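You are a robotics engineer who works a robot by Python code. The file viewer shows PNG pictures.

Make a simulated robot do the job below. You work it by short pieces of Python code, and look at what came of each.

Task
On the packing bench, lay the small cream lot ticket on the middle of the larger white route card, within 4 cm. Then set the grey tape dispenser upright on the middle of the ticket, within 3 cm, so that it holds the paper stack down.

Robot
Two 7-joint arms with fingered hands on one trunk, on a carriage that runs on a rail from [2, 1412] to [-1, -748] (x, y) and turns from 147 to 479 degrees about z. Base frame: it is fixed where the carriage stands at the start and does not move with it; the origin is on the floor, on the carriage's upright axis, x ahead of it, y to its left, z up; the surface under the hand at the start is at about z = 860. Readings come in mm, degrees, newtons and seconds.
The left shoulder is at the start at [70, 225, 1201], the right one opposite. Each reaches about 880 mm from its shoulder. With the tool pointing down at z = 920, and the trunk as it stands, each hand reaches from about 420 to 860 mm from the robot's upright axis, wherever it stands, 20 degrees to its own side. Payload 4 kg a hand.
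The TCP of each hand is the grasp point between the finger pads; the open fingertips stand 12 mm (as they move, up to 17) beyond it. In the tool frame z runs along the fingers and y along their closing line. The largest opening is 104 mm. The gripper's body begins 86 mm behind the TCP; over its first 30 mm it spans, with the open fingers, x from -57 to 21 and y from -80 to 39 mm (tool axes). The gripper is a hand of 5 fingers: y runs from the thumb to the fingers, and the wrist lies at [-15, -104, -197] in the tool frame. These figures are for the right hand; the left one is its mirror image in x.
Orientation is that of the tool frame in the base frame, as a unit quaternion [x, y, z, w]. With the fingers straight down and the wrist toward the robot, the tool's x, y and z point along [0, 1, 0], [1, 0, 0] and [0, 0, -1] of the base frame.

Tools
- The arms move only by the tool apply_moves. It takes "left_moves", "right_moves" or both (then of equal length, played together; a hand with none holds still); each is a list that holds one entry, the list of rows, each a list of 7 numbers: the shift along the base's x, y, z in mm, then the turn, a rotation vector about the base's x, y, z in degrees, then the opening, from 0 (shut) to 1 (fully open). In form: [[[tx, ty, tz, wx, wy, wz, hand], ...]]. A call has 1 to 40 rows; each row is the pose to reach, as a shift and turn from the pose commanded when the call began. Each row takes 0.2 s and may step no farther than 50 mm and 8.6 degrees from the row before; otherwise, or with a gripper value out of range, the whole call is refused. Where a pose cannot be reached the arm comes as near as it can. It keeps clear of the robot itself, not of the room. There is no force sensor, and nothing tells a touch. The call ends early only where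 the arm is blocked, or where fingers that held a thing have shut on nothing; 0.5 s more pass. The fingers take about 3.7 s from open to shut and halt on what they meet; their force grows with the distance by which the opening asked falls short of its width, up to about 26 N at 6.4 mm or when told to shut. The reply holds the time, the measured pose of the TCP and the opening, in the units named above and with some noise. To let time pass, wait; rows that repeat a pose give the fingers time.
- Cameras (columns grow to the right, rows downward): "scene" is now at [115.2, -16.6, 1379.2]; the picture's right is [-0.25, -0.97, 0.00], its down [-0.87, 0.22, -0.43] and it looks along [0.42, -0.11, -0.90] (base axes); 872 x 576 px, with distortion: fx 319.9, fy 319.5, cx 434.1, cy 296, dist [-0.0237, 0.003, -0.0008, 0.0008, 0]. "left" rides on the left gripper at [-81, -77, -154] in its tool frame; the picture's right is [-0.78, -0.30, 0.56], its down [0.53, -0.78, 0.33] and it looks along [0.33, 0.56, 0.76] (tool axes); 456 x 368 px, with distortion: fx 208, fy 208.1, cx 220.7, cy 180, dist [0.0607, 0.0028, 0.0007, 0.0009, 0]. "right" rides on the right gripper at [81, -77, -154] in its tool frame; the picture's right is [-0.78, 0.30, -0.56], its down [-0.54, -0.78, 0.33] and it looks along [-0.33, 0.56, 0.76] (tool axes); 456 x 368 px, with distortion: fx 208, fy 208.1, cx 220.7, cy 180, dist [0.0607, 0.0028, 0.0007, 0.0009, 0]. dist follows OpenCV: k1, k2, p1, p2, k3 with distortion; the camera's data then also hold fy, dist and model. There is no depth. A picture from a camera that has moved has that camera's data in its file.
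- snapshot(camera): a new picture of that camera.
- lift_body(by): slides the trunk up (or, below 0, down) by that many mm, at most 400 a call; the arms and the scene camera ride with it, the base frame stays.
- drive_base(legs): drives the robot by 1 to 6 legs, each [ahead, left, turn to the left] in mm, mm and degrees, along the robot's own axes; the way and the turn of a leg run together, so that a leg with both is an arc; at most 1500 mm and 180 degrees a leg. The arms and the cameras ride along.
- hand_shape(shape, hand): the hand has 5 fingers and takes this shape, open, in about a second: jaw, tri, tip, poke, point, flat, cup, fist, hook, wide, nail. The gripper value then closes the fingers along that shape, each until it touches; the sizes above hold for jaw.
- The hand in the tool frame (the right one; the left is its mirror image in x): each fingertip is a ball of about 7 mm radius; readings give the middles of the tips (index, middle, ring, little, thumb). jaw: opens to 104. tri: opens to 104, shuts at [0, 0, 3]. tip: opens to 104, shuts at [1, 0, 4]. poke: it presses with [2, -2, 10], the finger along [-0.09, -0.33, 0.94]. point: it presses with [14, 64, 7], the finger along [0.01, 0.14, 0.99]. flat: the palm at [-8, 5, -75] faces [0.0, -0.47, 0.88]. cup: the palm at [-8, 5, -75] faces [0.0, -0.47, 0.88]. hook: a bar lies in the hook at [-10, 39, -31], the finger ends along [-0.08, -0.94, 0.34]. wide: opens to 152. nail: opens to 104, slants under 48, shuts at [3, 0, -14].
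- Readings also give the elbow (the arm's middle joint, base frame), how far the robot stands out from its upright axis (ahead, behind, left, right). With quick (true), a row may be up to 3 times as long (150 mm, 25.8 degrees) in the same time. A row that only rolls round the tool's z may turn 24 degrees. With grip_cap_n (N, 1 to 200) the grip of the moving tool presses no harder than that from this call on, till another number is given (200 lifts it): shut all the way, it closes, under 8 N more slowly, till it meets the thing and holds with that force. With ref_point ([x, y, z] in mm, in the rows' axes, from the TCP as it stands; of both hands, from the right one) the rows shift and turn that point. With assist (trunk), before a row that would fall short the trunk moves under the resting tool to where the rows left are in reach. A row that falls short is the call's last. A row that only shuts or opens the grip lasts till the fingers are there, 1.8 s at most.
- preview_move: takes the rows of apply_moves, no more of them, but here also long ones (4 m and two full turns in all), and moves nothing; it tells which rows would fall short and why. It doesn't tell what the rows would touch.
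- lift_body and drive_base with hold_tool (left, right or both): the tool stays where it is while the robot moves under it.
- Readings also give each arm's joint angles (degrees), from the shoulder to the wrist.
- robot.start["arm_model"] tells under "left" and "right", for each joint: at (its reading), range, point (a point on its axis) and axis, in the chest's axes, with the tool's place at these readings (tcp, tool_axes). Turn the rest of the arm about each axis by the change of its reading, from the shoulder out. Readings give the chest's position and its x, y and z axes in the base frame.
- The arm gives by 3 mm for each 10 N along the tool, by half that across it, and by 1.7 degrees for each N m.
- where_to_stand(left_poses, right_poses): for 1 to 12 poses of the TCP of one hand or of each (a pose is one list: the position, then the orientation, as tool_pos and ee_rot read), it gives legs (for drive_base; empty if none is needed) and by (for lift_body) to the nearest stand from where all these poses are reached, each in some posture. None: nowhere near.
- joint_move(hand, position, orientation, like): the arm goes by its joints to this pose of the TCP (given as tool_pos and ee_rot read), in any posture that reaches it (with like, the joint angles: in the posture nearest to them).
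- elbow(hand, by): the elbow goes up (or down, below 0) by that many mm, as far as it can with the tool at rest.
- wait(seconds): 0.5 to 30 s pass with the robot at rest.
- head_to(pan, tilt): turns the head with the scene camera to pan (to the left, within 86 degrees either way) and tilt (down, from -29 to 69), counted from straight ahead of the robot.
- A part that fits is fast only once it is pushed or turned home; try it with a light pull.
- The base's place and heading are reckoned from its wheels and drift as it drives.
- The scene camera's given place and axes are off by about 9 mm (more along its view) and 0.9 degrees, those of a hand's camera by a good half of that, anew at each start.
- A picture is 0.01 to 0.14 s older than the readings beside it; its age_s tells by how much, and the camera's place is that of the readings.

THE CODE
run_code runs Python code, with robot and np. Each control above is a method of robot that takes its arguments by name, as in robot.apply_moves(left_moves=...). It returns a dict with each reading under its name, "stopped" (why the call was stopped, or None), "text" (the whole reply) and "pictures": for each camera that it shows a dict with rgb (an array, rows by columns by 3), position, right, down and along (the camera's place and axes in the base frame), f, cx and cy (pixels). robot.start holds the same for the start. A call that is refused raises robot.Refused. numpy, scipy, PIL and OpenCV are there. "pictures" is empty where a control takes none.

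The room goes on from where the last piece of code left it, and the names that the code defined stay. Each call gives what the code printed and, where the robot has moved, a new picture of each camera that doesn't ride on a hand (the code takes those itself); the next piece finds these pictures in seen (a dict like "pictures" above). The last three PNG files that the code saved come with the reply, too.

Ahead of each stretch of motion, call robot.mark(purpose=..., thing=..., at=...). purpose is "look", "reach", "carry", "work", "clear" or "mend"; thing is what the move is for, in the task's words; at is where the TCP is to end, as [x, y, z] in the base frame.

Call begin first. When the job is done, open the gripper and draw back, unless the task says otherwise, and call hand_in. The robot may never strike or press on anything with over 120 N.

Request:
begin()

```text
The code runs in /workdir/runs/start0.
t: 0.0
left_tool_pos: [625.1, 3.3, 1084.6]
left_ee_rot: [0.707, 0.707, 0.0, 0.0]
left_gripper_width: 103.2
left_shape: jaw
left_fingertips: [[-5.8, 57.6, 3.5], [11.2, 58.9, 3.7], [27.9, 59.6, -0.2], [43.5, 57.2, -18.4], [-0.1, -58.9, 2.3]]
left_joint angles: [69.9, 6.1, -47.0, 88.1, 28.5, -106.1, 48.8]
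left_elbow: [389.0, 247.4, 1095.4]
right_tool_pos: [372.3, -381.9, 1035.1]
right_ee_rot: [0.707, 0.707, 0.0, 0.0]
right_gripper_width: 103.9
right_shape: jaw
right_fingertips: [[6.2, 57.7, 3.0], [-10.9, 59.1, 4.3], [-28.9, 58.3, 0.0], [-43.1, 56.8, -19.5], [0.4, -59.2, 1.5]]
right_joint angles: [5.5, 144.8, -33.8, 139.8, 52.6, -8.5, 80.8]
right_elbow: [60.8, -430.4, 1469.4]
trunk travel left (down, up): [-696.0, 244.0]
robot x, y, heading: [1.7, -2.6, 0.2]
stands out: [701.0, 228.0, 1632.0, 968.0]
chest position: [0.2, -0.0, 1200.3]
chest axes: [[1.0, 0.0, 0.0], [0.0, 1.0, 0.0], [0.0, 0.0, 1.0]]
head pan, tilt: [-14.3, 64.2]
at 0 s; pictures: scene
```

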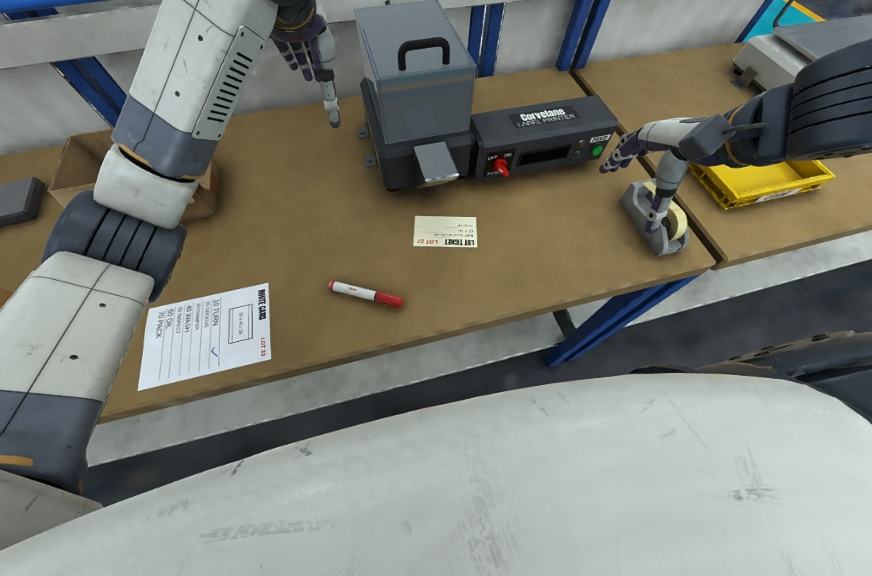

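```python
import cv2, json
from PIL import Image
print(robot.start.keys())
print(robot.start['text'])
print(json.dumps(robot.start['arm_model'],default=str)[:3000])
P={}
for c in ['scene','left','right']:
    r=robot.snapshot(camera=c)
    p=r['pictures'][c]; P[c]=p
    print(c,{k:v for k,v in p.items() if k!='rgb'})
def save(p,name,s=2,crop=None):
    im=p['rgb'] if isinstance(p,dict) else p
    if crop: im=im[crop[1]:crop[3],crop[0]:crop[2]]
    im=cv2.resize(im,None,fx=s,fy=s,interpolation=cv2.INTER_CUBIC)
    Image.fromarray(im).save(name)
save(P['scene'],'s.png',2); save(P['left'],'l.png',2); save(P['right'],'r.png',2)
```

```text
dict_keys(['stopped', 'text', 't', 'left_tool_pos', 'left_ee_rot', 'left_gripper_width', 'left_shape', 'left_fingertips', 'left_joint angles', 'left_elbow', 'right_tool_pos', 'right_ee_rot', 'right_gripper_width', 'right_shape', 'right_fingertips', 'right_joint angles', 'right_elbow', 'trunk travel left (down, up)', 'robot x, y, heading', 'stands out', 'chest position', 'chest axes', 'head pan, tilt', 'pictures', 'arm_model'])
t: 0.0
left_tool_pos: [625.1, 3.3, 1084.6]
left_ee_rot: [0.707, 0.707, 0.0, 0.0]
left_gripper_width: 103.2
left_shape: jaw
left_fingertips: [[-5.8, 57.6, 3.5], [11.2, 58.9, 3.7], [27.9, 59.6, -0.2], [43.5, 57.2, -18.4], [-0.1, -58.9, 2.3]]
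left_joint angles: [69.9, 6.1, -47.0, 88.1, 28.5, -106.1, 48.8]
left_elbow: [389.0, 247.4, 1095.4]
right_tool_pos: [372.3, -381.9, 1035.1]
right_ee_rot: [0.707, 0.707, 0.0, 0.0]
right_gripper_width: 103.9
right_shape: jaw
right_fingertips: [[6.2, 57.7, 3.0], [-10.9, 59.1, 4.3], [-28.9, 58.3, 0.0], [-43.1, 56.8, -19.5], [0.4, -59.2, 1.5]]
right_joint angles: [5.5, 144.8, -33.8, 139.8, 52.6, -8.5, 80.8]
right_elbow: [60.8, -430.4, 1469.4]
trunk travel left (down, up): [-696.0, 244.0]
robot x, y, heading: [1.7, -2.6, 0.2]
stands out: [701.0, 228.0, 1632.0, 968.0]
chest position: [0.2, -0.0, 1200.3]
chest axes: [[1.0, 0.0, 0.0], [0.0, 1.0, 0.0], [0.0, 0.0, 1.0]]
head pan, tilt: [-14.3, 64.2]
{"left": {"at": [69.93, 6.11, -47.0, 88.06, 28.51, -106.08, 48.82], "range": [[-66.0, 170.0], [-23.0, 147.0], [-147.0, 147.0], [2.0, 144.0], [-164.0, 164.0], [-115.0, 115.0], [-172.0, 172.0]], "point": [[70.0, 155.0, 0.0], [70.0, 225.0, 0.0], [165.2, 235.9, -34.8], [393.7, 246.7, -103.7], [446.8, 175.2, -49.3], [520.5, 17.9, 81.6], [553.6, 17.9, 37.7]], "axis": [[0.0, -1.0, 0.0], [0.3432, 0.0, 0.9393], [-0.9339, -0.1065, 0.3413], [-0.1828, -0.6781, -0.7119], [-0.3387, 0.7232, -0.6019], [-0.6011, -0.6585, -0.4529], [-0.6017, 0.0, 0.7987]], "slides": [false, false, false, false, false, false, false], "tcp": [624.9, 2.9, -115.6], "tool_axes": [[0.0, 1.0, 0.0], [1.0, 0.0, -0.0001], [-0.0001, 0.0, -1.0]]}, "right": {"at": [5.53, 144.81, -33.79, 139.83, 52.65, -8.54, 80.82], "range": [[-66.0, 170.0], [-23.0, 147.0], [-147.0, 147.0], [2.0, 144.0], [-164.0, 164.0], [-115.0, 115.0], [-172.0, 172.0]], "point": [[70.0, -155.0, 0.0], [70.0, -225.0, 0.0], [61.9, -283.8, 83.0], [60.3, -430.0, 271.8], [135.3, -429.4, 199.2], [268.8, -397.3, 30.4], [301.9, -397.3, -13.5]], "axis": [[0.0, -1.0, 0.0], [-0.9953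, 0.0, -0.0964], [-0.0788, -0.5763, 0.8134], [0.5074, 0.6792, 0.5303], [0.6138, 0.1472, -0.7757], [0.7887, -0.1595, 0.5938], [0.6015, 0.0005, -0.7988]], "slides": [false, false, false, false, false, false, false], "tcp": [373.2, -382.2, -166.9], "tool_axes": [[-0.0004, 1.0, 0.0004], [1.0, 0.0004, -0.0003], [-0.0003, 0.0004, -1.0]]}}
scene {'position': array([ 115.2,  -16.6, 1379.2]), 'right': array([-0.2463, -0.9692,  0.    ]), 'down': array([-0.8728,  0.2218, -0.4348]), 'along': array([ 0.4214, -0.1071, -0.9005]), 'f': 319.9, 'cx': 434.1, 'cy': 296.0, 'fy': 319.5, 'dist': array([-0.0237,  0.003 , -0.0008,  0.0008,  0.    ]), 'model': 'radial', 'age_s': 0.031}
left {'position': array([ 548.4,  -78.9, 1240.3]), 'right': array([-0.2968, -0.7758, -0.5568]), 'down': array([-0.7772,  0.5351, -0.3313]), 'along': array([ 0.555 ,  0.3344, -0.7617]), 'f': 208.0, 'cx': 220.7, 'cy': 180.0, 'fy': 208.1, 'dist': array([0.0607, 0.0028, 0.0007, 0.0009, 0.    ]), 'model': 'radial', 'age_s': 0.033}
right {'position': array([ 297.9, -300.8, 1189.3]), 'right': array([ 0.2975, -0.7754,  0.5569]), 'down': array([-0.7767, -0.5359, -0.3311]), 'along': array([ 0.5552, -0.3339, -0.7617]), 'f': 208.0, 'cx': 220.7, 'cy': 180.0, 'fy': 208.1, 'dist': array([0.0607, 0.0028, 0.0007, 0.0009, 0.    ]), 'model': 'radial', 'age_s': 0.027}
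at 0 s; pictures: s.png, l.png, r.png
```

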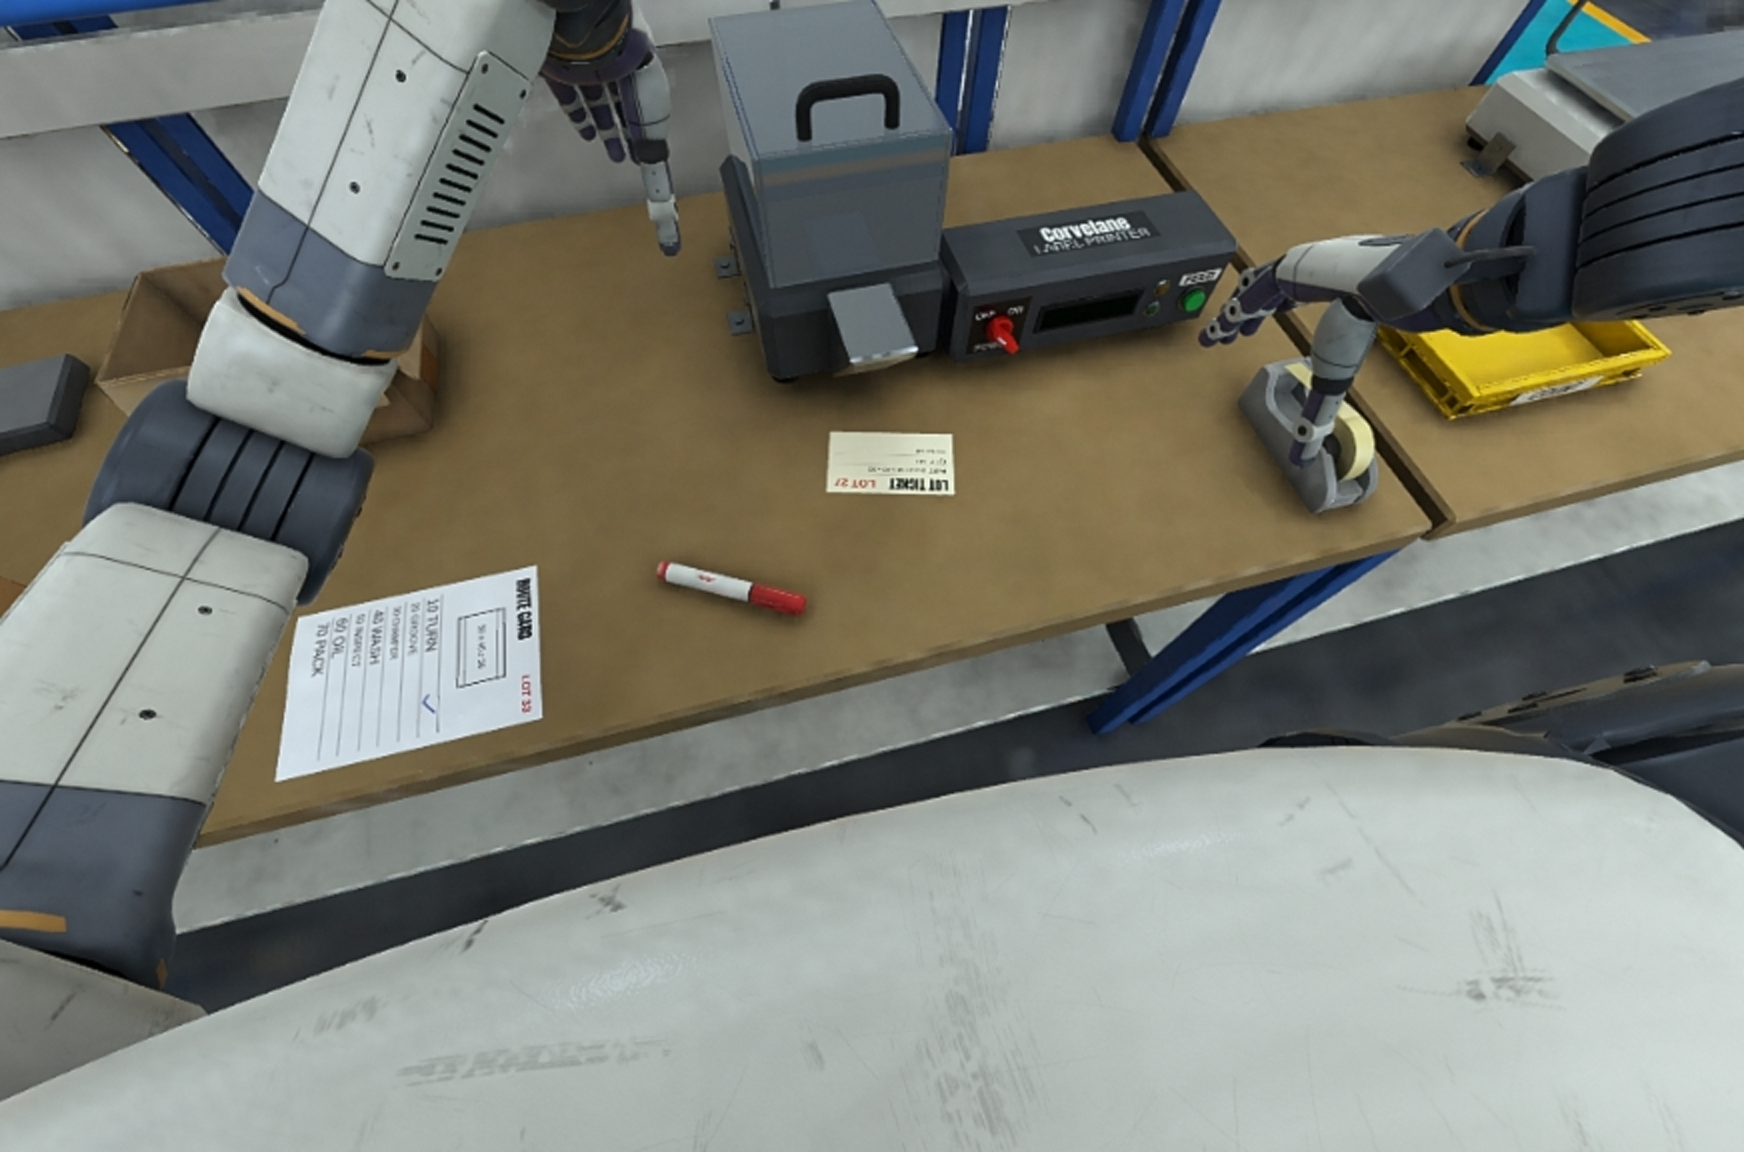

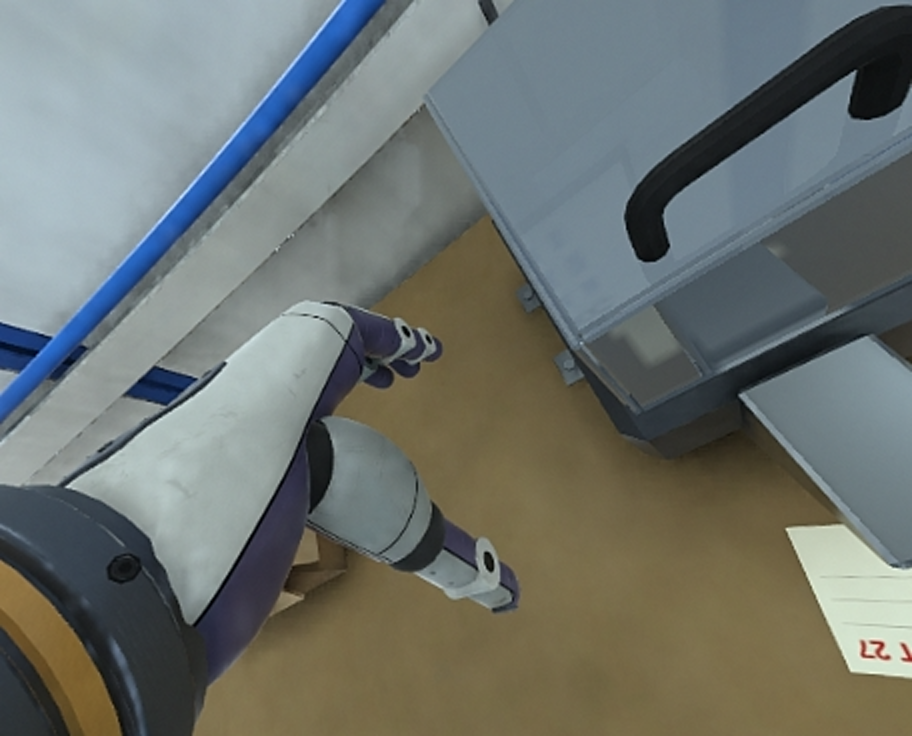

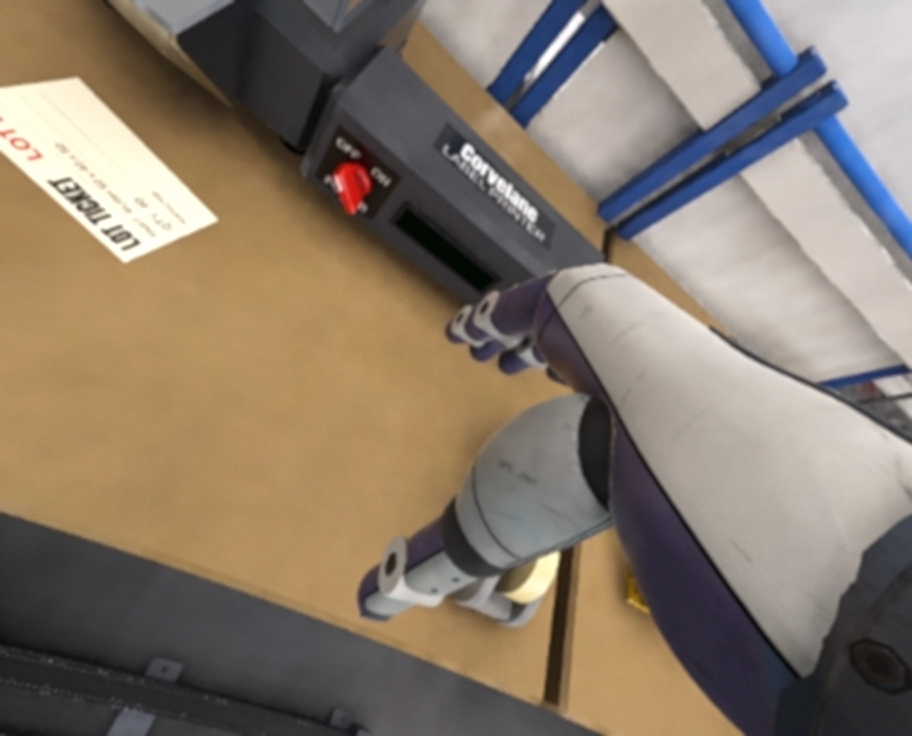

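```python
from scipy.spatial.transform import Rotation as Rot
np.set_printoptions(precision=1,suppress=True)
def KK(p): return np.array([[p['f'],0,p['cx']],[0,p.get('fy',p['f']),p['cy']],[0,0,1.]])
def ray(p,u,v):
    n=cv2.undistortPoints(np.array([[[u,v]]],float),KK(p),np.array(p['dist'],float))[0,0]
    d=n[0]*np.array(p['right'])+n[1]*np.array(p['down'])+np.array(p['along'])
    return np.array(p['position'],float),d/np.linalg.norm(d)
def onz(p,u,v,z=860):
    o,d=ray(p,u,v); return o+d*(z-o[2])/d[2]
def proj(p,X):
    X=np.atleast_2d(np.array(X,float))-p['position']
    c=np.stack([X@p['right'],X@p['down'],X@p['along']],1)
    return cv2.projectPoints(c,np.zeros(3),np.zeros(3),KK(p),np.array(p['dist'],float))[0][:,0]
def tri(*obs):
    A=np.zeros((3,3));b=np.zeros(3);R=[]
    for p,u,v in obs:
        o,d=ray(p,u,v);M=np.eye(3)-np.outer(d,d);A+=M;b+=M@o;R.append((o,M))
    X=np.linalg.solve(A,b)
    return X,[round(float(np.linalg.norm(M@(X-o))),1) for o,M in R]
P0=dict(P)
S,L,R_=P['scene'],P['left'],P['right']
h=lambda u,v:((u+.5)/2-.5,(v+.5)/2-.5)
print('TL',tri((S,*h(830,432)),(L,*h(786,528)),(R_,*h(78,78))))
print('TR',tri((S,*h(952,434)),(R_,*h(218,219))))
print('BR',tri((S,*h(955,495)),(R_,*h(125,262))))
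print('BL',tri((S,*h(826,492)),(L,*h(851,672))))
for n,pts in dict(ticket=[(830,432),(952,434),(955,495),(826,492)],card=[(298,617),(537,565),(542,718),(275,782)],marker=[(658,570),(806,605)],edge=[(200,838),(700,705),(1000,628),(1428,524)],edge2=[(197,849),(700,718),(1422,537)],disp=[(1240,402),(1312,514),(1372,497)],printer=[(775,380),(950,365),(1200,320)]).items():
    print(n,[onz(S,*h(*q)) for q in pts])
print([onz(R_,*h(*q)) for q in [(78,78),(218,219),(125,262),(0,500),(545,705),(0,513)]])
print([onz(L,*h(*q)) for q in [(786,528),(851,672)]])
save(S,'a.png',8,(400,200,500,265)); save(S,'b.png',7,(595,150,735,280)); save(S,'c.png',5,(120,265,300,425))
```

```text
TL (array([555.4, -92.2, 857.7]), [8.9, 7.2, 6.0])
TR (array([ 528.7, -210.8,  847.7]), [5.6, 5.6])
BR (array([ 453.7, -189.9,  846.4]), [4.7, 4.7])
BL (array([483.4, -72.4, 845.7]), [6.3, 6.3])
ticket [array([545.6, -84.9, 860. ]), array([ 512.2, -205.6,  860. ]), array([ 439.7, -185.7,  860. ]), array([474.1, -64.8, 860. ])]
card [array([460.8, 426.8, 860. ]), array([461.2, 212.8, 860. ]), array([312.6, 212.8, 860. ]), array([311.2, 426.5, 860. ])]
marker [array([428.1, 103.8, 860. ]), array([359.9, -21. , 860. ])]
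edge [array([280. , 479.2, 860. ]), array([291.8,  83.5, 860. ]), array([ 296.1, -181.6,  860. ]), array([ 296.1, -619.5,  860. ])]
edge2 [array([271.9, 480. , 860. ]), array([280.8,  85.1, 860. ]), array([ 284.8, -604.7,  860. ])]
disp [array([ 478.9, -515.9,  860. ]), array([ 334.2, -514.7,  860. ]), array([ 337.2, -583.9,  860. ])]
printer [array([629.6, -43.1, 860. ]), array([ 603.8, -232.3,  860. ]), array([ 601.2, -532. ,  860. ])]
[array([561.1, -90.3, 860. ]), array([ 526.9, -212.7,  860. ]), array([ 452.4, -192.7,  860. ]), array([ 301.6, -238.1,  860. ]), array([ 301.7, -648.5,  860. ]), array([ 296.5, -242.3,  860. ])]
[array([555.3, -99.4, 860. ]), array([485.1, -78.7, 860. ])]
at 0 s; pictures: a.png, b.png, c.png
```

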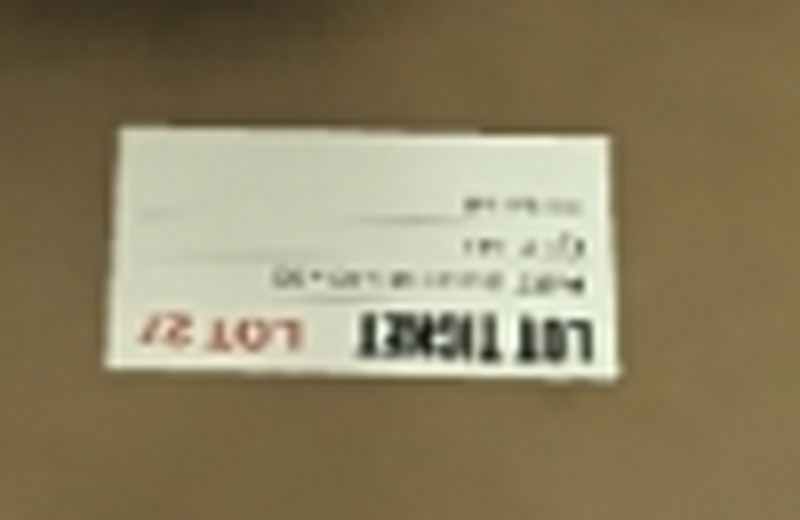

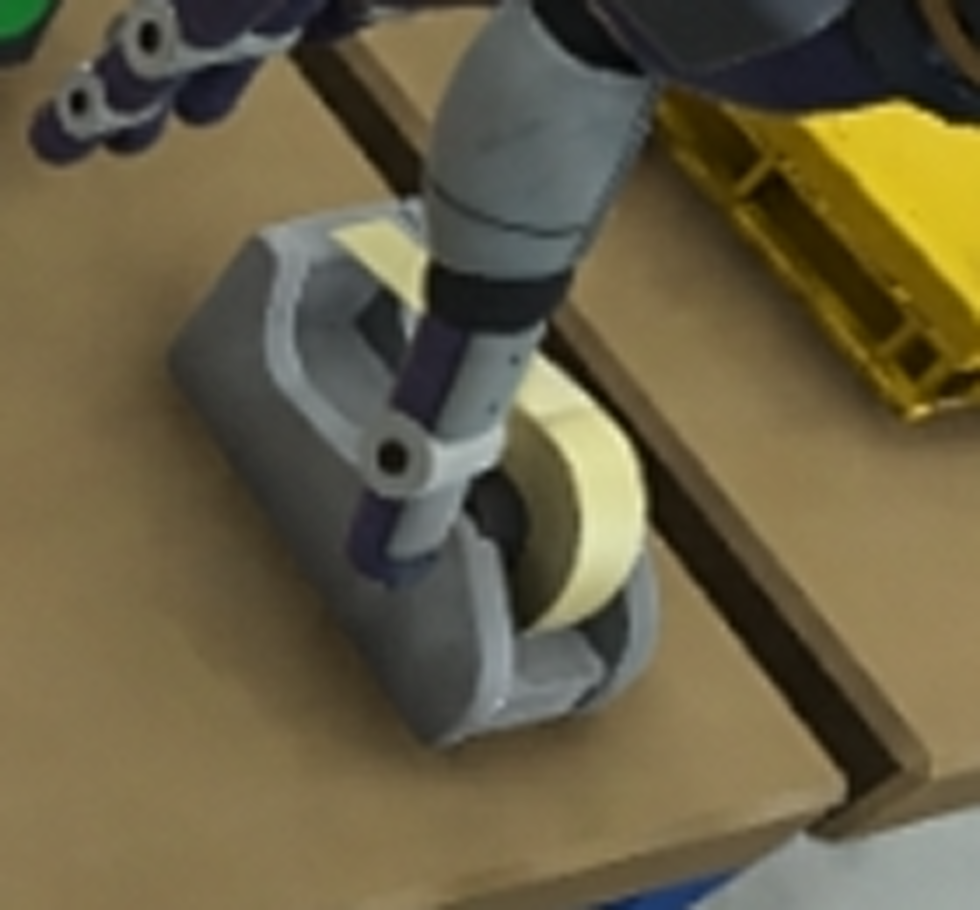

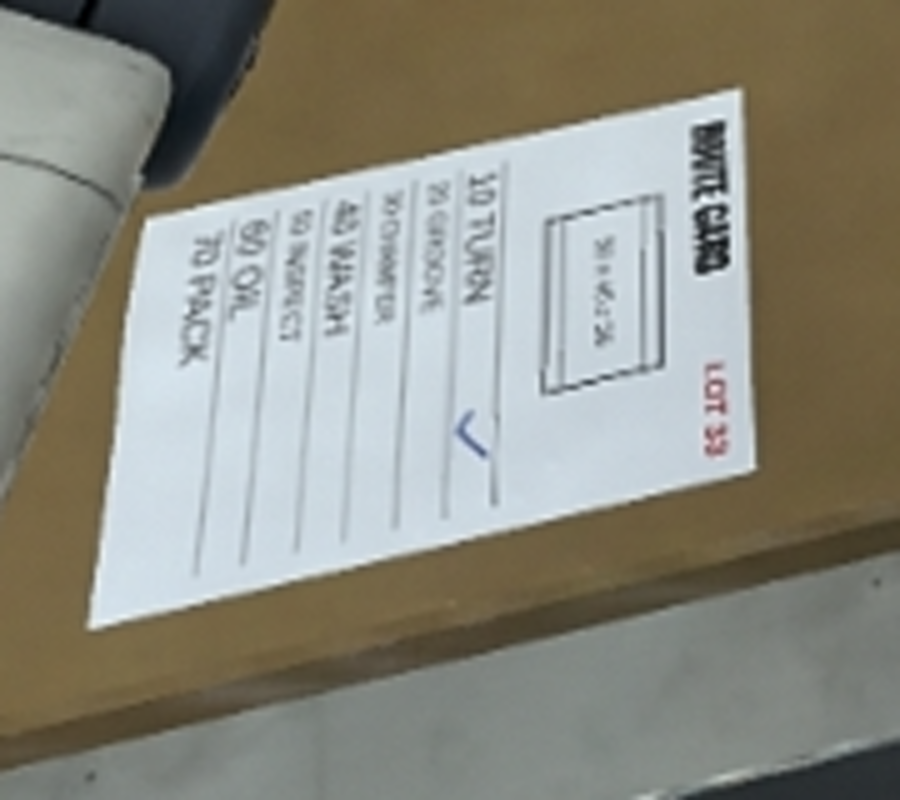

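```python
st=robot.start
def tips(r,hand):
    Rm=Rot.from_quat(r[hand+'_ee_rot']); return Rm.apply(np.array(r[hand+'_fingertips']))+np.array(r[hand+'_tool_pos'])
def overlay(p,pts,name,s=4,crop=None,rad=7):
    im=p['rgb']; x0=y0=0
    if crop: im=im[crop[1]:crop[3],crop[0]:crop[2]]; x0,y0=crop[:2]
    im=cv2.resize(im,None,fx=s,fy=s,interpolation=cv2.INTER_CUBIC).copy()
    for X in pts:
        u,v=proj(p,X)[0]; dist=np.linalg.norm(X-p['position'])
        cv2.circle(im,(int((u-x0+.5)*s),int((v-y0+.5)*s)),max(2,int(rad*p['f']/dist*s)),(0,255,0),1)
    Image.fromarray(im).save(name)
overlay(S,list(tips(st,'left'))+list(tips(st,'right')),'a.png',4,(260,20,720,270))
overlay(L,tips(st,'left'),'b.png',6,(150,140,290,320))
overlay(R_,tips(st,'right'),'c.png',6,(160,140,300,320))
print('plate back L',tri((S,*h(826,293)),(L,*h(740,395))))
print('plate back R',tri((S,*h(889,283)),(L,*h(871,336))))
print('plate front L',tri((S,*h(852,364)),(L,*h(896,568))))
print('lid front L',tri((S,*h(757,157)),(L,*h(581,346))))
print('lid back L',tri((S,*h(710,18)),(L,*h(426,96))))
print('bolt',tri((S,*h(739,321)),(L,*h(568,365))),tri((S,*h(724,264)),(L,*h(527,296))))
print('handle L foot',tri((S,*h(804,136)),(L,*h(652,250))))
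```

```text
plate back L (array([ 614.7, -109.3,  970.1]), [6.6, 6.6])
plate back R (array([ 613. , -167.4,  971.6]), [5.1, 5.1])
plate front L (array([ 529.6, -111.8,  962.8]), [5.0, 5.0])
lid front L (array([ 628.1,  -64.3, 1088.6]), [5.2, 5.2])
lid back L (array([ 899.1,  -62.3, 1066.8]), [7.8, 7.8])
bolt (array([744.7, -26.6, 843.6]), [7.1, 7.1]) (array([847. , -25.4, 844. ]), [8.5, 8.5])
handle L foot (array([ 643.7, -103.6, 1091.7]), [4.7, 4.7])
at 0 s; pictures: a.png, b.png, c.png
```

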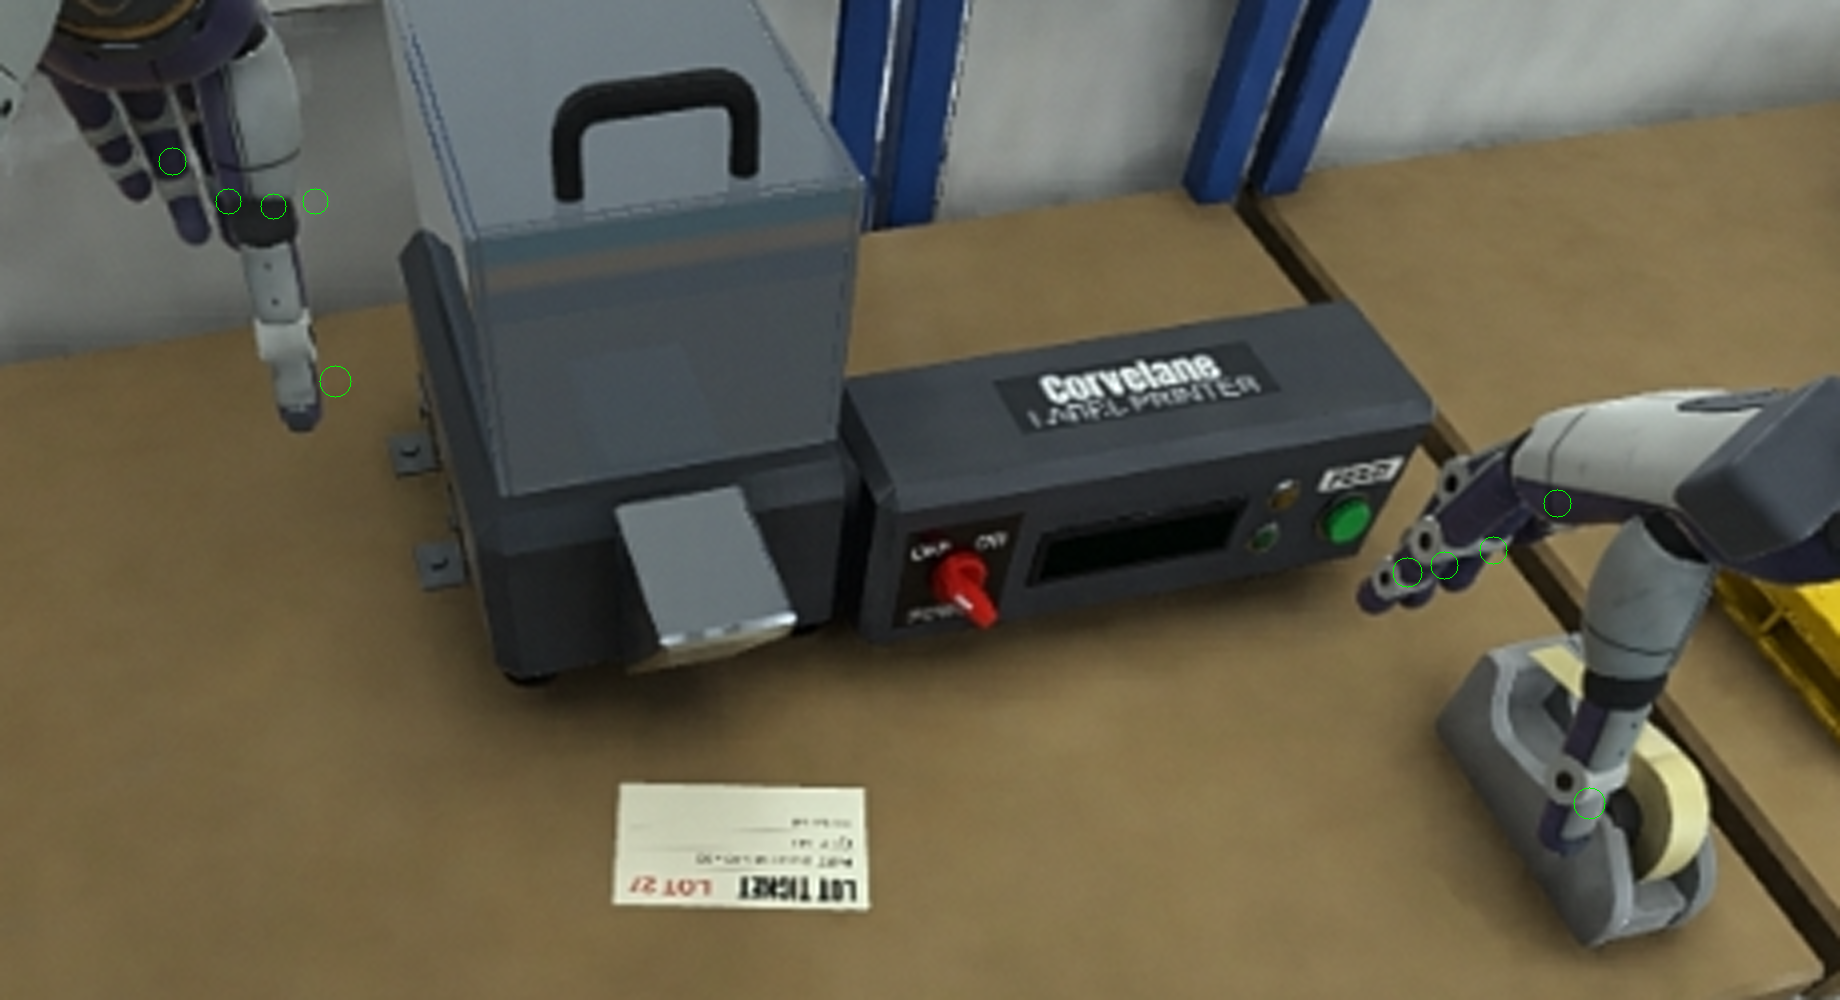

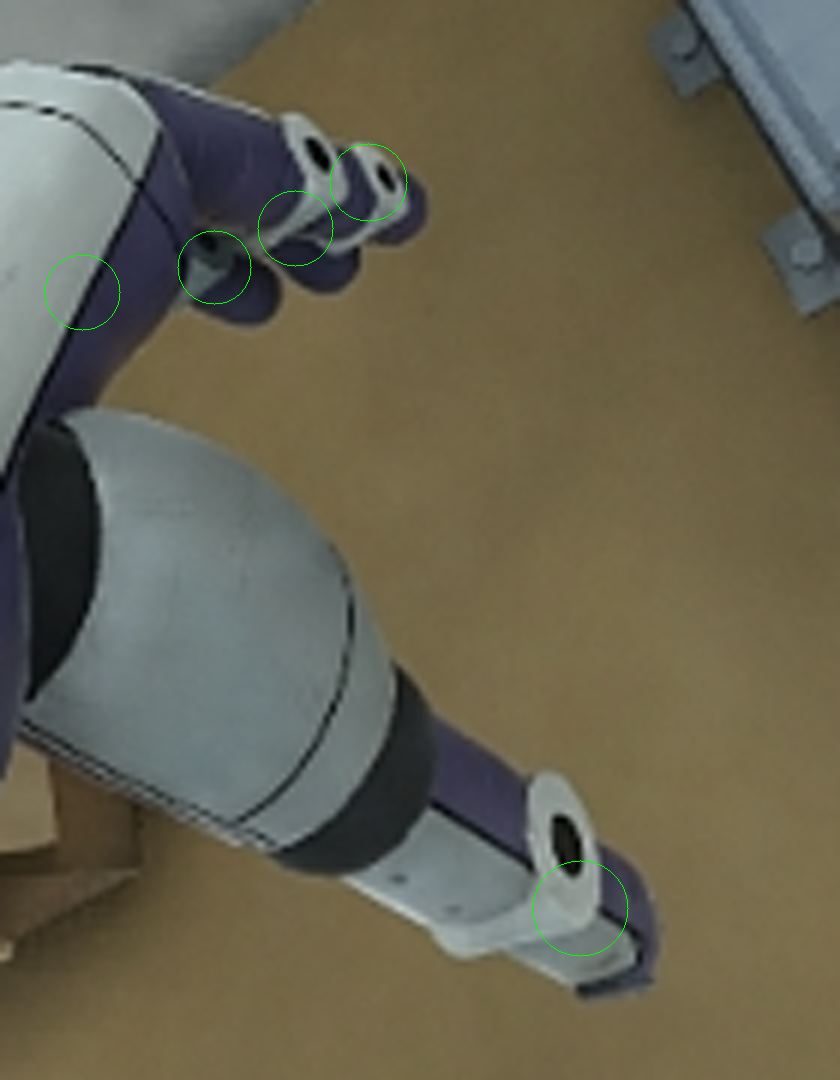

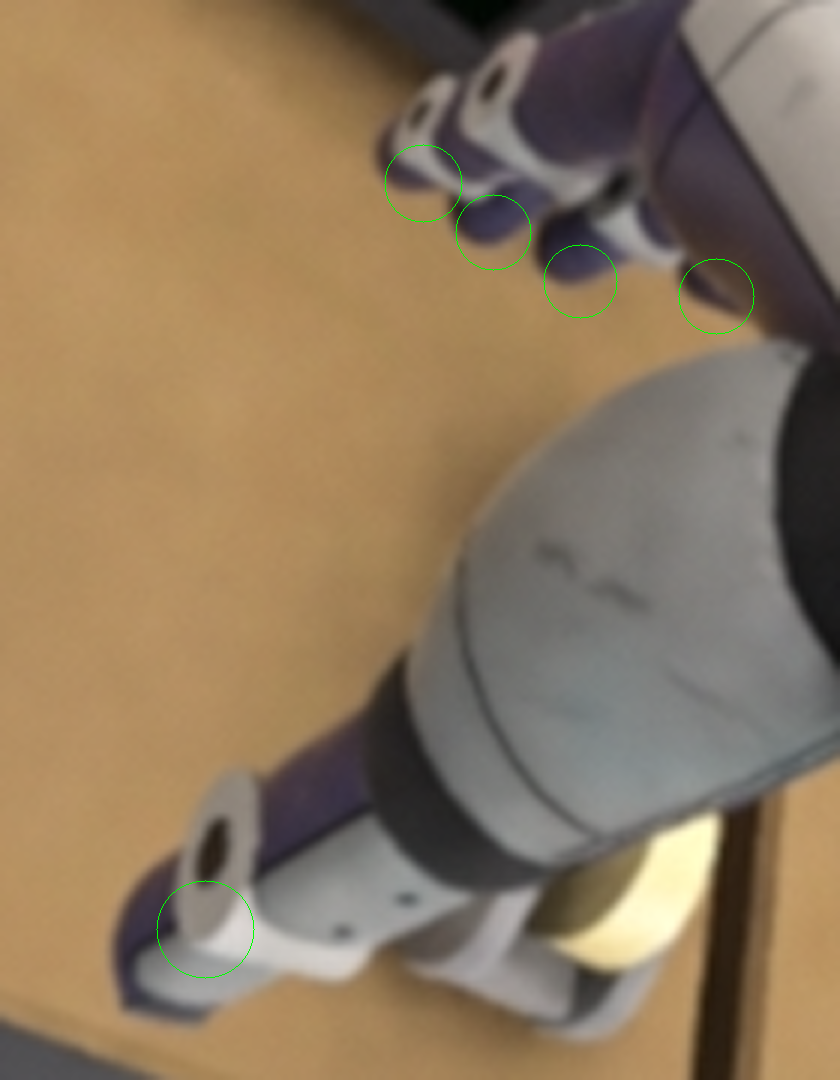

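```python
from scipy.optimize import least_squares
for c in P0: P0[c]['cam']=c
def corr(p,E=None):
    e=(E or ERR)[p['cam']]
    M=np.stack([p['right'],p['down'],p['along']],1)
    M2=M@Rot.from_rotvec(np.radians(e[3:])).as_matrix()
    q=dict(p); q['position']=p['position']+M@e[:3]; q['right'],q['down'],q['along']=M2.T
    return q
cr=lambda u,v,s,x0,y0:((u+.5)/s-.5+x0,(v+.5)/s-.5+y0)
tl,tr=tips(st,'left'),tips(st,'right')
KN=[(S,cr(298,414,4,260,20),tl[4]),(S,cr(193,230,4,260,20),tl[2]),(S,cr(137,187,4,260,20),tl[3]),
    (S,cr(1374,597,4,260,20),tr[0]),(S,cr(1413,593,4,260,20),tr[1]),(S,cr(1460,577,4,260,20),tr[2]),(S,cr(1560,836,4,260,20),tr[4]),
    (L,cr(392,208,6,150,140),tl[0]),(L,cr(325,259,6,150,140),tl[1]),(L,cr(247,291,6,150,140),tl[2]),(L,cr(610,940,6,150,140),tl[4]),
    (R_,cr(412,155,6,160,140),tr[0]),(R_,cr(486,209,6,160,140),tr[1]),(R_,cr(572,248,6,160,140),tr[2]),(R_,cr(165,962,6,160,140),tr[4])]
PT={'tTL':(1,[(S,cr(121,126,8,400,200)),(L,h(786,528)),(R_,h(78,78))]),
    'tTR':(1,[(S,cr(611,136,8,400,200)),(R_,h(218,219))]),
    'tBR':(1,[(S,cr(620,380,8,400,200)),(R_,h(125,262))]),
    'tBL':(1,[(S,cr(105,367,8,400,200)),(L,h(851,672))]),
    'pbl':(0,[(S,cr(616,508,4,260,20)),(L,h(740,395))]),
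    'pbr':(0,[(S,cr(739,487,4,260,20)),(L,h(871,336))]),
    'pfl':(0,[(S,cr(664,646,4,260,20)),(L,h(896,568))]),
    'lfl':(0,[(S,h(757,157)),(L,h(581,346))]),
    'lbl':(0,[(S,h(710,18)),(L,h(426,96))]),
    'b1':(0,[(S,cr(438,562,4,260,20)),(L,cr(808,250,6,150,140))]),
    'b2':(0,[(S,cr(408,448,4,260,20)),(L,cr(684,43,6,150,140))]),
    'dTL':(0,[(S,cr(1045,541,4,260,20)),(R_,h(408,207))]),
    'dBL':(0,[(S,cr(1031,585,4,260,20)),(R_,h(392,226))]),
    'knob':(0,[(S,cr(988,622,4,260,20)),(R_,h(351,211))]),
    'corner':(1,[(S,cr(846,803,7,595,150)),(R_,h(545,700))]),
}
def BA(KN,PT,zprior=(860,5),sk=2.0):
    names=list(PT); cams=['scene','left','right']
    X0=[]
    for n in names:
        ob=PT[n][1]
        X0.append(onz(ob[0][0],*ob[0][1]) if PT[n][0] else tri(*[(p,*uv) for p,uv in ob])[0])
    x0=np.r_[np.zeros(18),860,np.ravel(X0)]
    def f(x):
        E={c:x[6*i:6*i+6] for i,c in enumerate(cams)}
        r=[E['scene']/np.array([5,5,8,.55,.55,.55]),E['left']/np.array([3,3,4,.35,.35,.35]),E['right']/np.array([3,3,4,.35,.35,.35]),[(x[18]-zprior[0])/zprior[1]]]
        cache={}
        def C(p):
            if id(p) not in cache: cache[id(p)]=corr(p,E)
            return cache[id(p)]
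        for p,uv,X in KN: r.append((proj(C(p),X)[0]-uv)/sk)
        for i,n in enumerate(names):
            X=x[19+3*i:22+3*i]
            if PT[n][0]: r.append([(X[2]-x[18])/.5])
            for p,uv in PT[n][1]: r.append((proj(C(p),X)[0]-uv)/.6)
        return np.concatenate(r)
    s=least_squares(f,x0,loss='soft_l1',f_scale=2)
    x=s.x; cov=np.linalg.inv(s.jac.T@s.jac)
    print('cost',s.cost,'n',len(s.fun),'zb',x[18],'+-',np.sqrt(cov[18,18]))
    return {c:x[6*i:6*i+6] for i,c in enumerate(cams)},x[18],{n:x[19+3*i:22+3*i] for i,n in enumerate(names)},s.fun
ERR,ZB,W,res=BA(KN,PT)
np.set_printoptions(precision=2,suppress=True)
print(ERR); 
for n in W: print(n,W[n])
print(res)
Sc=corr(S)
for n,pts in dict(card=[(298,617),(537,565),(542,718),(275,782)],marker=[(658,570),(806,605)],edge=[(200,838),(700,705),(1000,628),(1428,524)],disp=[(1240,402),(1312,514),(1372,497)],printer=[(775,380),(950,365),(1200,320)],box=[(430,430),(365,445),(440,370)]).items():
    print(n,[onz(Sc,*h(*q),ZB) for q in pts])
```

```text
cost 21.53924354428769 n 116 zb 857.6749588514705 +- 2.645213312546311
{'scene': array([ 3.28, -9.98,  4.64,  0.31,  0.85, -0.01]), 'left': array([-3.36, -5.25, -5.52,  0.16, -0.34, -0.48]), 'right': array([ 2.48,  2.01,  9.21, -0.55,  0.03,  0.3 ])}
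tTL [ 560.94 -102.36  857.63]
tTR [ 526.4  -222.92  857.78]
tBR [ 453.44 -202.17  857.73]
tBL [488.59 -81.29 857.62]
pbl [ 619.68 -118.26  975.07]
pbr [ 619.37 -176.29  975.5 ]
pfl [ 533.87 -119.09  972.05]
lfl [ 630.56  -71.11 1095.96]
lbl [ 868.04  -69.19 1089.74]
b1 [748.81 -36.66 853.5 ]
b2 [851.26 -35.46 853.68]
dTL [ 607.38 -338.16  923.37]
dBL [ 606.39 -337.56  895.13]
knob [ 578.79 -300.69  904.32]
corner [ 303.37 -649.11  857.59]
[ 0.66 -2.    0.58  0.55  1.54 -0.02 -1.12 -1.75 -1.38  0.45 -0.98 -1.36
  0.83  0.67  2.3  -1.57  0.08  0.86 -0.47  0.64 -0.83  0.28 -0.89  0.13
 -0.62  0.79  1.03  0.44  0.62  0.61  0.74  0.07  0.43  0.27  0.62 -0.08
  0.02 -0.24  0.41 -0.52 -0.51 -0.2   0.08 -0.24 -0.14  0.2   0.8   0.98
 -1.79 -0.08  0.46 -0.25  0.02 -0.27 -0.43  0.03  0.21 -0.84  0.37  0.41
  0.35  0.12 -0.44  0.09  0.14  0.23 -0.11  0.28 -0.42 -0.13  0.22  0.06
 -0.01 -0.02  0.02 -0.26  0.09  0.07 -0.08 -0.46  0.09  0.15 -0.12 -0.58
 -0.01  0.26 -0.09  0.55  0.29 -0.56 -0.04 -0.08 -0.    0.06 -0.02  0.31
  0.03 -0.29  0.07  0.    0.04  0.03 -0.03  0.06  0.7   0.43 -0.47 -0.01
 -0.08 -0.05  0.05 -0.17  0.16 -1.85 -0.81  0.62]
card [array([472.27, 408.67, 857.67]), array([473.44, 197.28, 857.67]), array([324.75, 198.13, 857.67]), array([323.51, 409.08, 857.67])]
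marker [array([440.56,  88.86, 857.67]), array([372.15, -35.93, 857.67])]
edge [array([292.57, 460.85, 857.67]), array([303.69,  69.38, 857.67]), array([ 307.74, -197.74,  857.67]), array([ 307.11, -647.62,  857.67])]
disp [array([ 493.93, -541.79,  857.67]), array([ 346.09, -539.32,  857.67]), array([ 349.15, -611.04,  857.67])]
printer [array([644.12, -59.93, 857.67]), array([ 619.49, -251.48,  857.67]), array([ 619.  , -559.39,  857.67])]
box [array([664.71, 301.33, 857.67]), array([661.15, 366.11, 857.67]), array([749.75, 294.5 , 857.67])]
at 0 s; pictures: none, as the robot has not moved
```

```python
r=robot.snapshot(camera='right'); print(r['text']); print(r.keys())
R0=Rot.from_matrix(np.array([[0,1,0],[1,0,0],[0,0,-1.]]).T)
def ori(yaw,pitch=0,roll=0):
    # pitch>0: fingers swing forward (wrist goes down); 
    return Rot.from_euler('z',yaw,degrees=True)*Rot.from_euler('x',roll,degrees=True)*Rot.from_euler('y',-pitch,degrees=True)*R0
print(ori(0,45).as_matrix())
CMD={'right':(np.array(st['right_tool_pos']),R0),'left':(np.array(st['left_tool_pos']),R0)}
def rows(hand,path):
    p0,r0=CMD[hand]
    return [[*map(float,p-p0),*map(float,np.degrees((r*r0.inv()).as_rotvec())),float(g)] for p,r,g in path]
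FT=np.array([-2.5,58.5,3.6])
def atft(X,r,g=1,ft=FT): return (np.array(X,float)-r.apply(ft),r,g)
path=[atft([480,-200,930],ori(70,-4)),atft([503,-167,865],ori(70,-4)),atft([440,-190,865],ori(52,-4)),atft([380,-215,865],ori(35,-4)),atft([345,-235,865],ori(28,20)),atft([312,-250,865],ori(25,45)),
      (np.array([290,-260,865.]),ori(25,70),0),(np.array([340,-230,990.]),ori(35,50),0),(np.array([400,0,990.]),ori(70,40),0)]
r=robot.preview_move(right_moves=[rows('right',path)]); print(r['text']); print(r.keys())
```

```text
taken
dict_keys(['stopped', 'text', 'taken', 'pictures'])
[[ 0.    0.71  0.71]
 [ 1.    0.    0.  ]
 [ 0.    0.71 -0.71]]
right hand would fall short: row 5, 9 (row 5: joint 4 at its end (1 is at the shoulder); short by 41.0 mm and 22.0 degrees; another posture of the arm reaches the last pose; with assist the robot looks for a place from which the rows are in reach)
right fingertips at the last pose, as now bent (base frame): [[411.0, 45.0, 1024.0], [428.0, 41.0, 1024.0], [443.0, 33.0, 1027.0], [452.0, 15.0, 1040.0], [386.0, -42.0, 950.0]]
dict_keys(['stopped', 'text', 'right hand would fall short', 'right fingertips at the last pose, as now bent (base frame)', 'pictures'])
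at 0 s; pictures: scene
```

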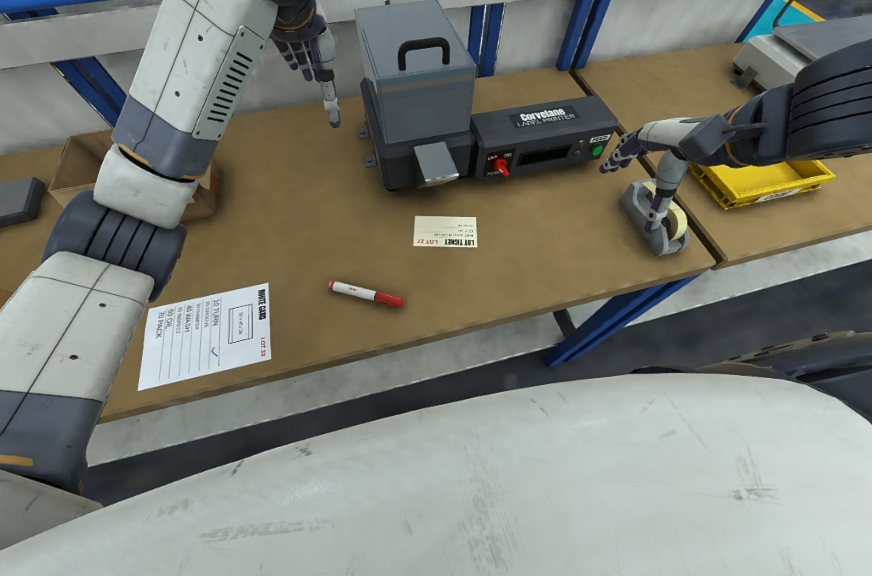

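```python
AM=st['arm_model']
def fk(hand,q,chest=np.array([0,0,1200.3])):
    m=AM[hand]; Rm=np.eye(3); t=np.zeros(3); pts=[]
    for i in range(7):
        p=np.array(m['point'][i]); a=np.array(m['axis'][i]); pts.append(Rm@p+t+chest)
        Ri=cv2.Rodrigues(a/np.linalg.norm(a)*np.radians(q[i]-m['at'][i]))[0]
        t=t+Rm@(p-Ri@p); Rm=Rm@Ri
    return Rm@np.array(m['tcp'])+t+chest,Rm@np.array(m['tool_axes']).T,np.array(pts)
def ik(hand,p,r,q0,chest,wm=0.01):
    rg=np.array(AM[hand]['range']); mid=rg.mean(1); hw=(rg[:,1]-rg[:,0])/2; Rt=r.as_matrix()
    def f(q):
        a,b,_=fk(hand,q,chest)
        return np.r_[a-p,300*cv2.Rodrigues(b@Rt.T)[0].ravel(),0.01*(q-q0),wm*100*((q-mid)/hw)**3]
    s=least_squares(f,np.clip(q0,rg[:,0]+.1,rg[:,1]-.1),bounds=(rg[:,0],rg[:,1]))
    return s.x,np.linalg.norm(s.fun[:6])
np.set_printoptions(precision=0,suppress=True,linewidth=200)
path2=path[:7]+[(np.array([320,-245,930.]),ori(30,60),0),(np.array([400,0,970.]),ori(70,45),0),(np.array([398,258,930.]),ori(90,40),0),(np.array([398,258,890.]),ori(90,30),0),
   (np.array([398,-100,1020.]),ori(90,0),0),(np.array([410,-570,1000.]),ori(90,0),0),(np.array([410,-570,890.]),ori(90,0),0),(np.array([400,303,890.]),ori(90,0),0),(np.array([400,303,890.]),ori(0,0),0)]
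for dz in [0,100,170]:
    ch=np.array([0,0,1200.3+dz]); q=np.array(st['right_joint angles']); print('dz',dz)
    for p,r,g in path2:
        q,e=ik('right',p,r,q,ch); pts=fk('right',q,ch)[2]
        print(p,q,round(e,1),'elb',pts[3],'wr',pts[5])
```

```text
dz 0
[ 458. -254.  938.] [-41. 141.   6. 114.  -1.  22.  88.] 0.0 elb [ 258. -440. 1387.] wr [ 441. -344. 1142.]
[ 481. -221.  873.] [-58. 140.  19. 108. -13.  16.  98.] 0.0 elb [ 305. -437. 1325.] wr [ 464. -311. 1077.]
[ 402. -234.  873.] [-49. 135.   6. 128.   2.  -7.  92.] 0.0 elb [ 265. -463. 1345.] wr [ 358. -315. 1077.]
[ 331. -246.  873.] [-43. 119.  -1. 143.  13. -29.  82.] 0.0 elb [ 196. -523. 1307.] wr [ 265. -310. 1077.]
[ 294. -259.  848.] [-29. 100. -42. 142. -62. -41. 121.] 0.0 elb [ 106. -562. 1234.] wr [ 155. -350.  998.]
[ 271. -266.  826.] [ -23.   84.  -63.  125. -104.  -63.  142.] 0.0 elb [  57. -561. 1148.] wr [  84. -370.  892.]
[ 290. -260.  865.] [ -14.   75.  -69.  114. -121.  -82.  150.] 0.0 elb [  51. -548. 1095.] wr [  96. -367.  834.]
[ 320. -245.  930.] [ -12.   91.  -65.  132. -110.  -67.  148.] 0.0 elb [  76. -565. 1185.] wr [ 134. -370.  938.]
[400.   0. 970.] [  26.   51.  -52.  130. -103.   18.  154.] 0.0 elb [ 179. -480. 1003.] wr [ 341. -206. 1036.]
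[398. 258. 930.] [  41.    6.  -66.   94. -104.   33.  145.] 0.0 elb [ 299. -241.  948.] wr [ 413.   51. 1014.]
[398. 258. 890.] [  39.    2.  -65.   91. -114.   43.  150.] 0.0 elb [ 292. -220.  942.] wr [ 413.   69. 1009.]
[ 398. -100. 1020.] [ 68.  52. -60. 124. -81.  73. 158.] 0.0 elb [ 281. -482. 1125.] wr [ 413. -204. 1217.]
[ 410. -570. 1000.] [ 67.  84. -64.  67. -58. 102.  77.] 0.0 elb [ 125. -561. 1187.] wr [ 425. -674. 1197.]
[ 410. -570.  890.] [ 58.  80. -71.  63. -54.  89.  67.] 0.0 elb [ 137. -557. 1165.] wr [ 425. -674. 1087.]
[400. 303. 890.] [  98.  -22. -121.   72.  -64.   24.  172.] 0.0 elb [ 378.  -83. 1236.] wr [ 415.  199. 1087.]
[400. 303. 890.] [ 63. -23. -90.  79.  27. -97.  96.] 36.1 elb [ 343.  -74. 1064.] wr [ 301.  243. 1085.]
dz 100
[ 458. -254.  938.] [-60. 140.  11. 108.  15.  15.  66.] 0.0 elb [ 307. -440. 1417.] wr [ 441. -344. 1142.]
[ 481. -221.  873.] [-66. 147.  12. 105.  47.  13.  38.] 37.1 elb [ 340. -407. 1399.] wr [ 447. -319. 1110.]
[ 402. -234.  873.] [-66. 147.   4. 119. -52. -21. 148.] 15.0 elb [ 339. -409. 1398.] wr [ 359. -318. 1091.]
[ 331. -246.  873.] [-66. 136.   0. 132. -28. -35. 127.] 20.4 elb [ 303. -460. 1382.] wr [ 271. -321. 1095.]
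[ 294. -259.  848.] [-41.  73. -26. 126. -65. -24. 109.] 0.0 elb [  13. -548. 1207.] wr [ 155. -350.  998.]
[ 271. -266.  826.] [ -21.   68.  -61.  105. -113.  -59.  150.] 0.0 elb [  26. -533. 1162.] wr [  84. -370.  892.]
[ 290. -260.  865.] [  -9.   60.  -73.   92. -124.  -85.  157.] 0.0 elb [  46. -511. 1117.] wr [  96. -367.  834.]
[ 320. -245.  930.] [  -3.   75.  -75.  114. -116.  -68.  152.] 0.0 elb [  69. -549. 1196.] wr [ 134. -370.  938.]
[400.   0. 970.] [  57.   52. -104.  117. -108.  -17.  161.] 0.0 elb [ 256. -481. 1175.] wr [ 341. -206. 1036.]
[398. 258. 930.] [ 43.   7. -80.  82. -74.  19. 115.] 0.0 elb [ 304. -248. 1054.] wr [ 413.   51. 1014.]
[398. 258. 890.] [ 48.   5. -88.  78. -89.  19. 134.] 0.0 elb [ 324. -232. 1074.] wr [ 413.   69. 1009.]
[ 398. -100. 1020.] [ 70.  55. -82. 122. -88.  55. 152.] 0.0 elb [ 270. -491. 1229.] wr [ 413. -204. 1217.]
[ 410. -570. 1000.] [ 63.  81. -77.  64. -53.  90.  67.] 0.0 elb [ 136. -558. 1272.] wr [ 425. -674. 1197.]
[ 410. -570.  890.] [ 51.  72. -77.  52. -49.  82.  56.] 0.0 elb [ 168. -543. 1227.] wr [ 425. -674. 1087.]
[400. 303. 890.] [  51.  -17.  -80.   62. -122.   54.  162.] 0.0 elb [ 322. -108. 1103.] wr [ 415.  199. 1087.]
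[400. 303. 890.] [  -5.  -23.  -25.   80. -164.   35.  172.] 250.6 elb [ 63. -84. 990.] wr [342.  68. 950.]
dz 170
[ 458. -254.  938.] [-66. 147.   6. 106.  58.  17.  25.] 27.0 elb [ 340. -409. 1469.] wr [ 430. -346. 1168.]
[ 481. -221.  873.] [-66. 147.   8. 108.  66.  13.  17.] 100.4 elb [ 340. -408. 1469.] wr [ 428. -329. 1171.]
[ 402. -234.  873.] [-66. 147.   1. 118. 123.  20. -27.] 81.9 elb [ 339. -410. 1468.] wr [ 358. -331. 1158.]
[ 331. -246.  873.] [-66. 126.  -0. 128. 149.  26. -58.] 81.4 elb [ 263. -499. 1434.] wr [ 272. -353. 1149.]
[ 294. -259.  848.] [-30.  63. -37. 112.  99.  20. -60.] 0.0 elb [   3. -524. 1221.] wr [ 155. -350.  998.]
[ 271. -266.  826.] [-19.  57. -59.  89.  58.  59. -22.] 0.0 elb [  12. -499. 1177.] wr [  84. -370.  892.]
[ 290. -260.  865.] [-18.  45. -53.  73.  41.  82. -10.] 0.0 elb [   3. -455. 1128.] wr [  96. -367.  834.]
[ 320. -245.  930.] [-21.  61. -51.  99.  50.  62. -17.] 0.0 elb [  18. -515. 1199.] wr [ 134. -370.  938.]
[400.   0. 970.] [ 37.  48. -87. 106.  32.  16.  11.] 0.0 elb [ 216. -465. 1177.] wr [ 341. -206. 1036.]
[398. 258. 930.] [  54.    3. -106.   69.   20.   17.   35.] 0.0 elb [ 343. -222. 1166.] wr [ 413.   51. 1014.]
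[398. 258. 890.] [  56.   -1. -110.   65.    4.   11.   54.] 0.0 elb [ 346. -198. 1173.] wr [ 413.   69. 1009.]
[ 398. -100. 1020.] [  82.   51. -110.  118.  -87.   36.  148.] 0.0 elb [ 294. -479. 1333.] wr [ 413. -204. 1217.]
[ 410. -570. 1000.] [ 65.  76. -91.  57. -46.  82.  59.] 0.0 elb [ 159. -551. 1328.] wr [ 425. -674. 1197.]
[ 410. -570.  890.] [ 50.  63. -86.  37. -42.  80.  47.] 0.0 elb [ 204. -518. 1258.] wr [ 425. -674. 1087.]
[400. 303. 890.] [  49.  -19.  -87.   50. -116.   44.  155.] 0.0 elb [ 307.  -93. 1164.] wr [ 415.  199. 1087.]
[400. 303. 890.] [  -7.  -23.  -24.   70. -164.   21.  167.] 231.6 elb [  50.  -85. 1061.] wr [308.  75. 957.]
at 0 s; pictures: none, as the robot has not moved
```

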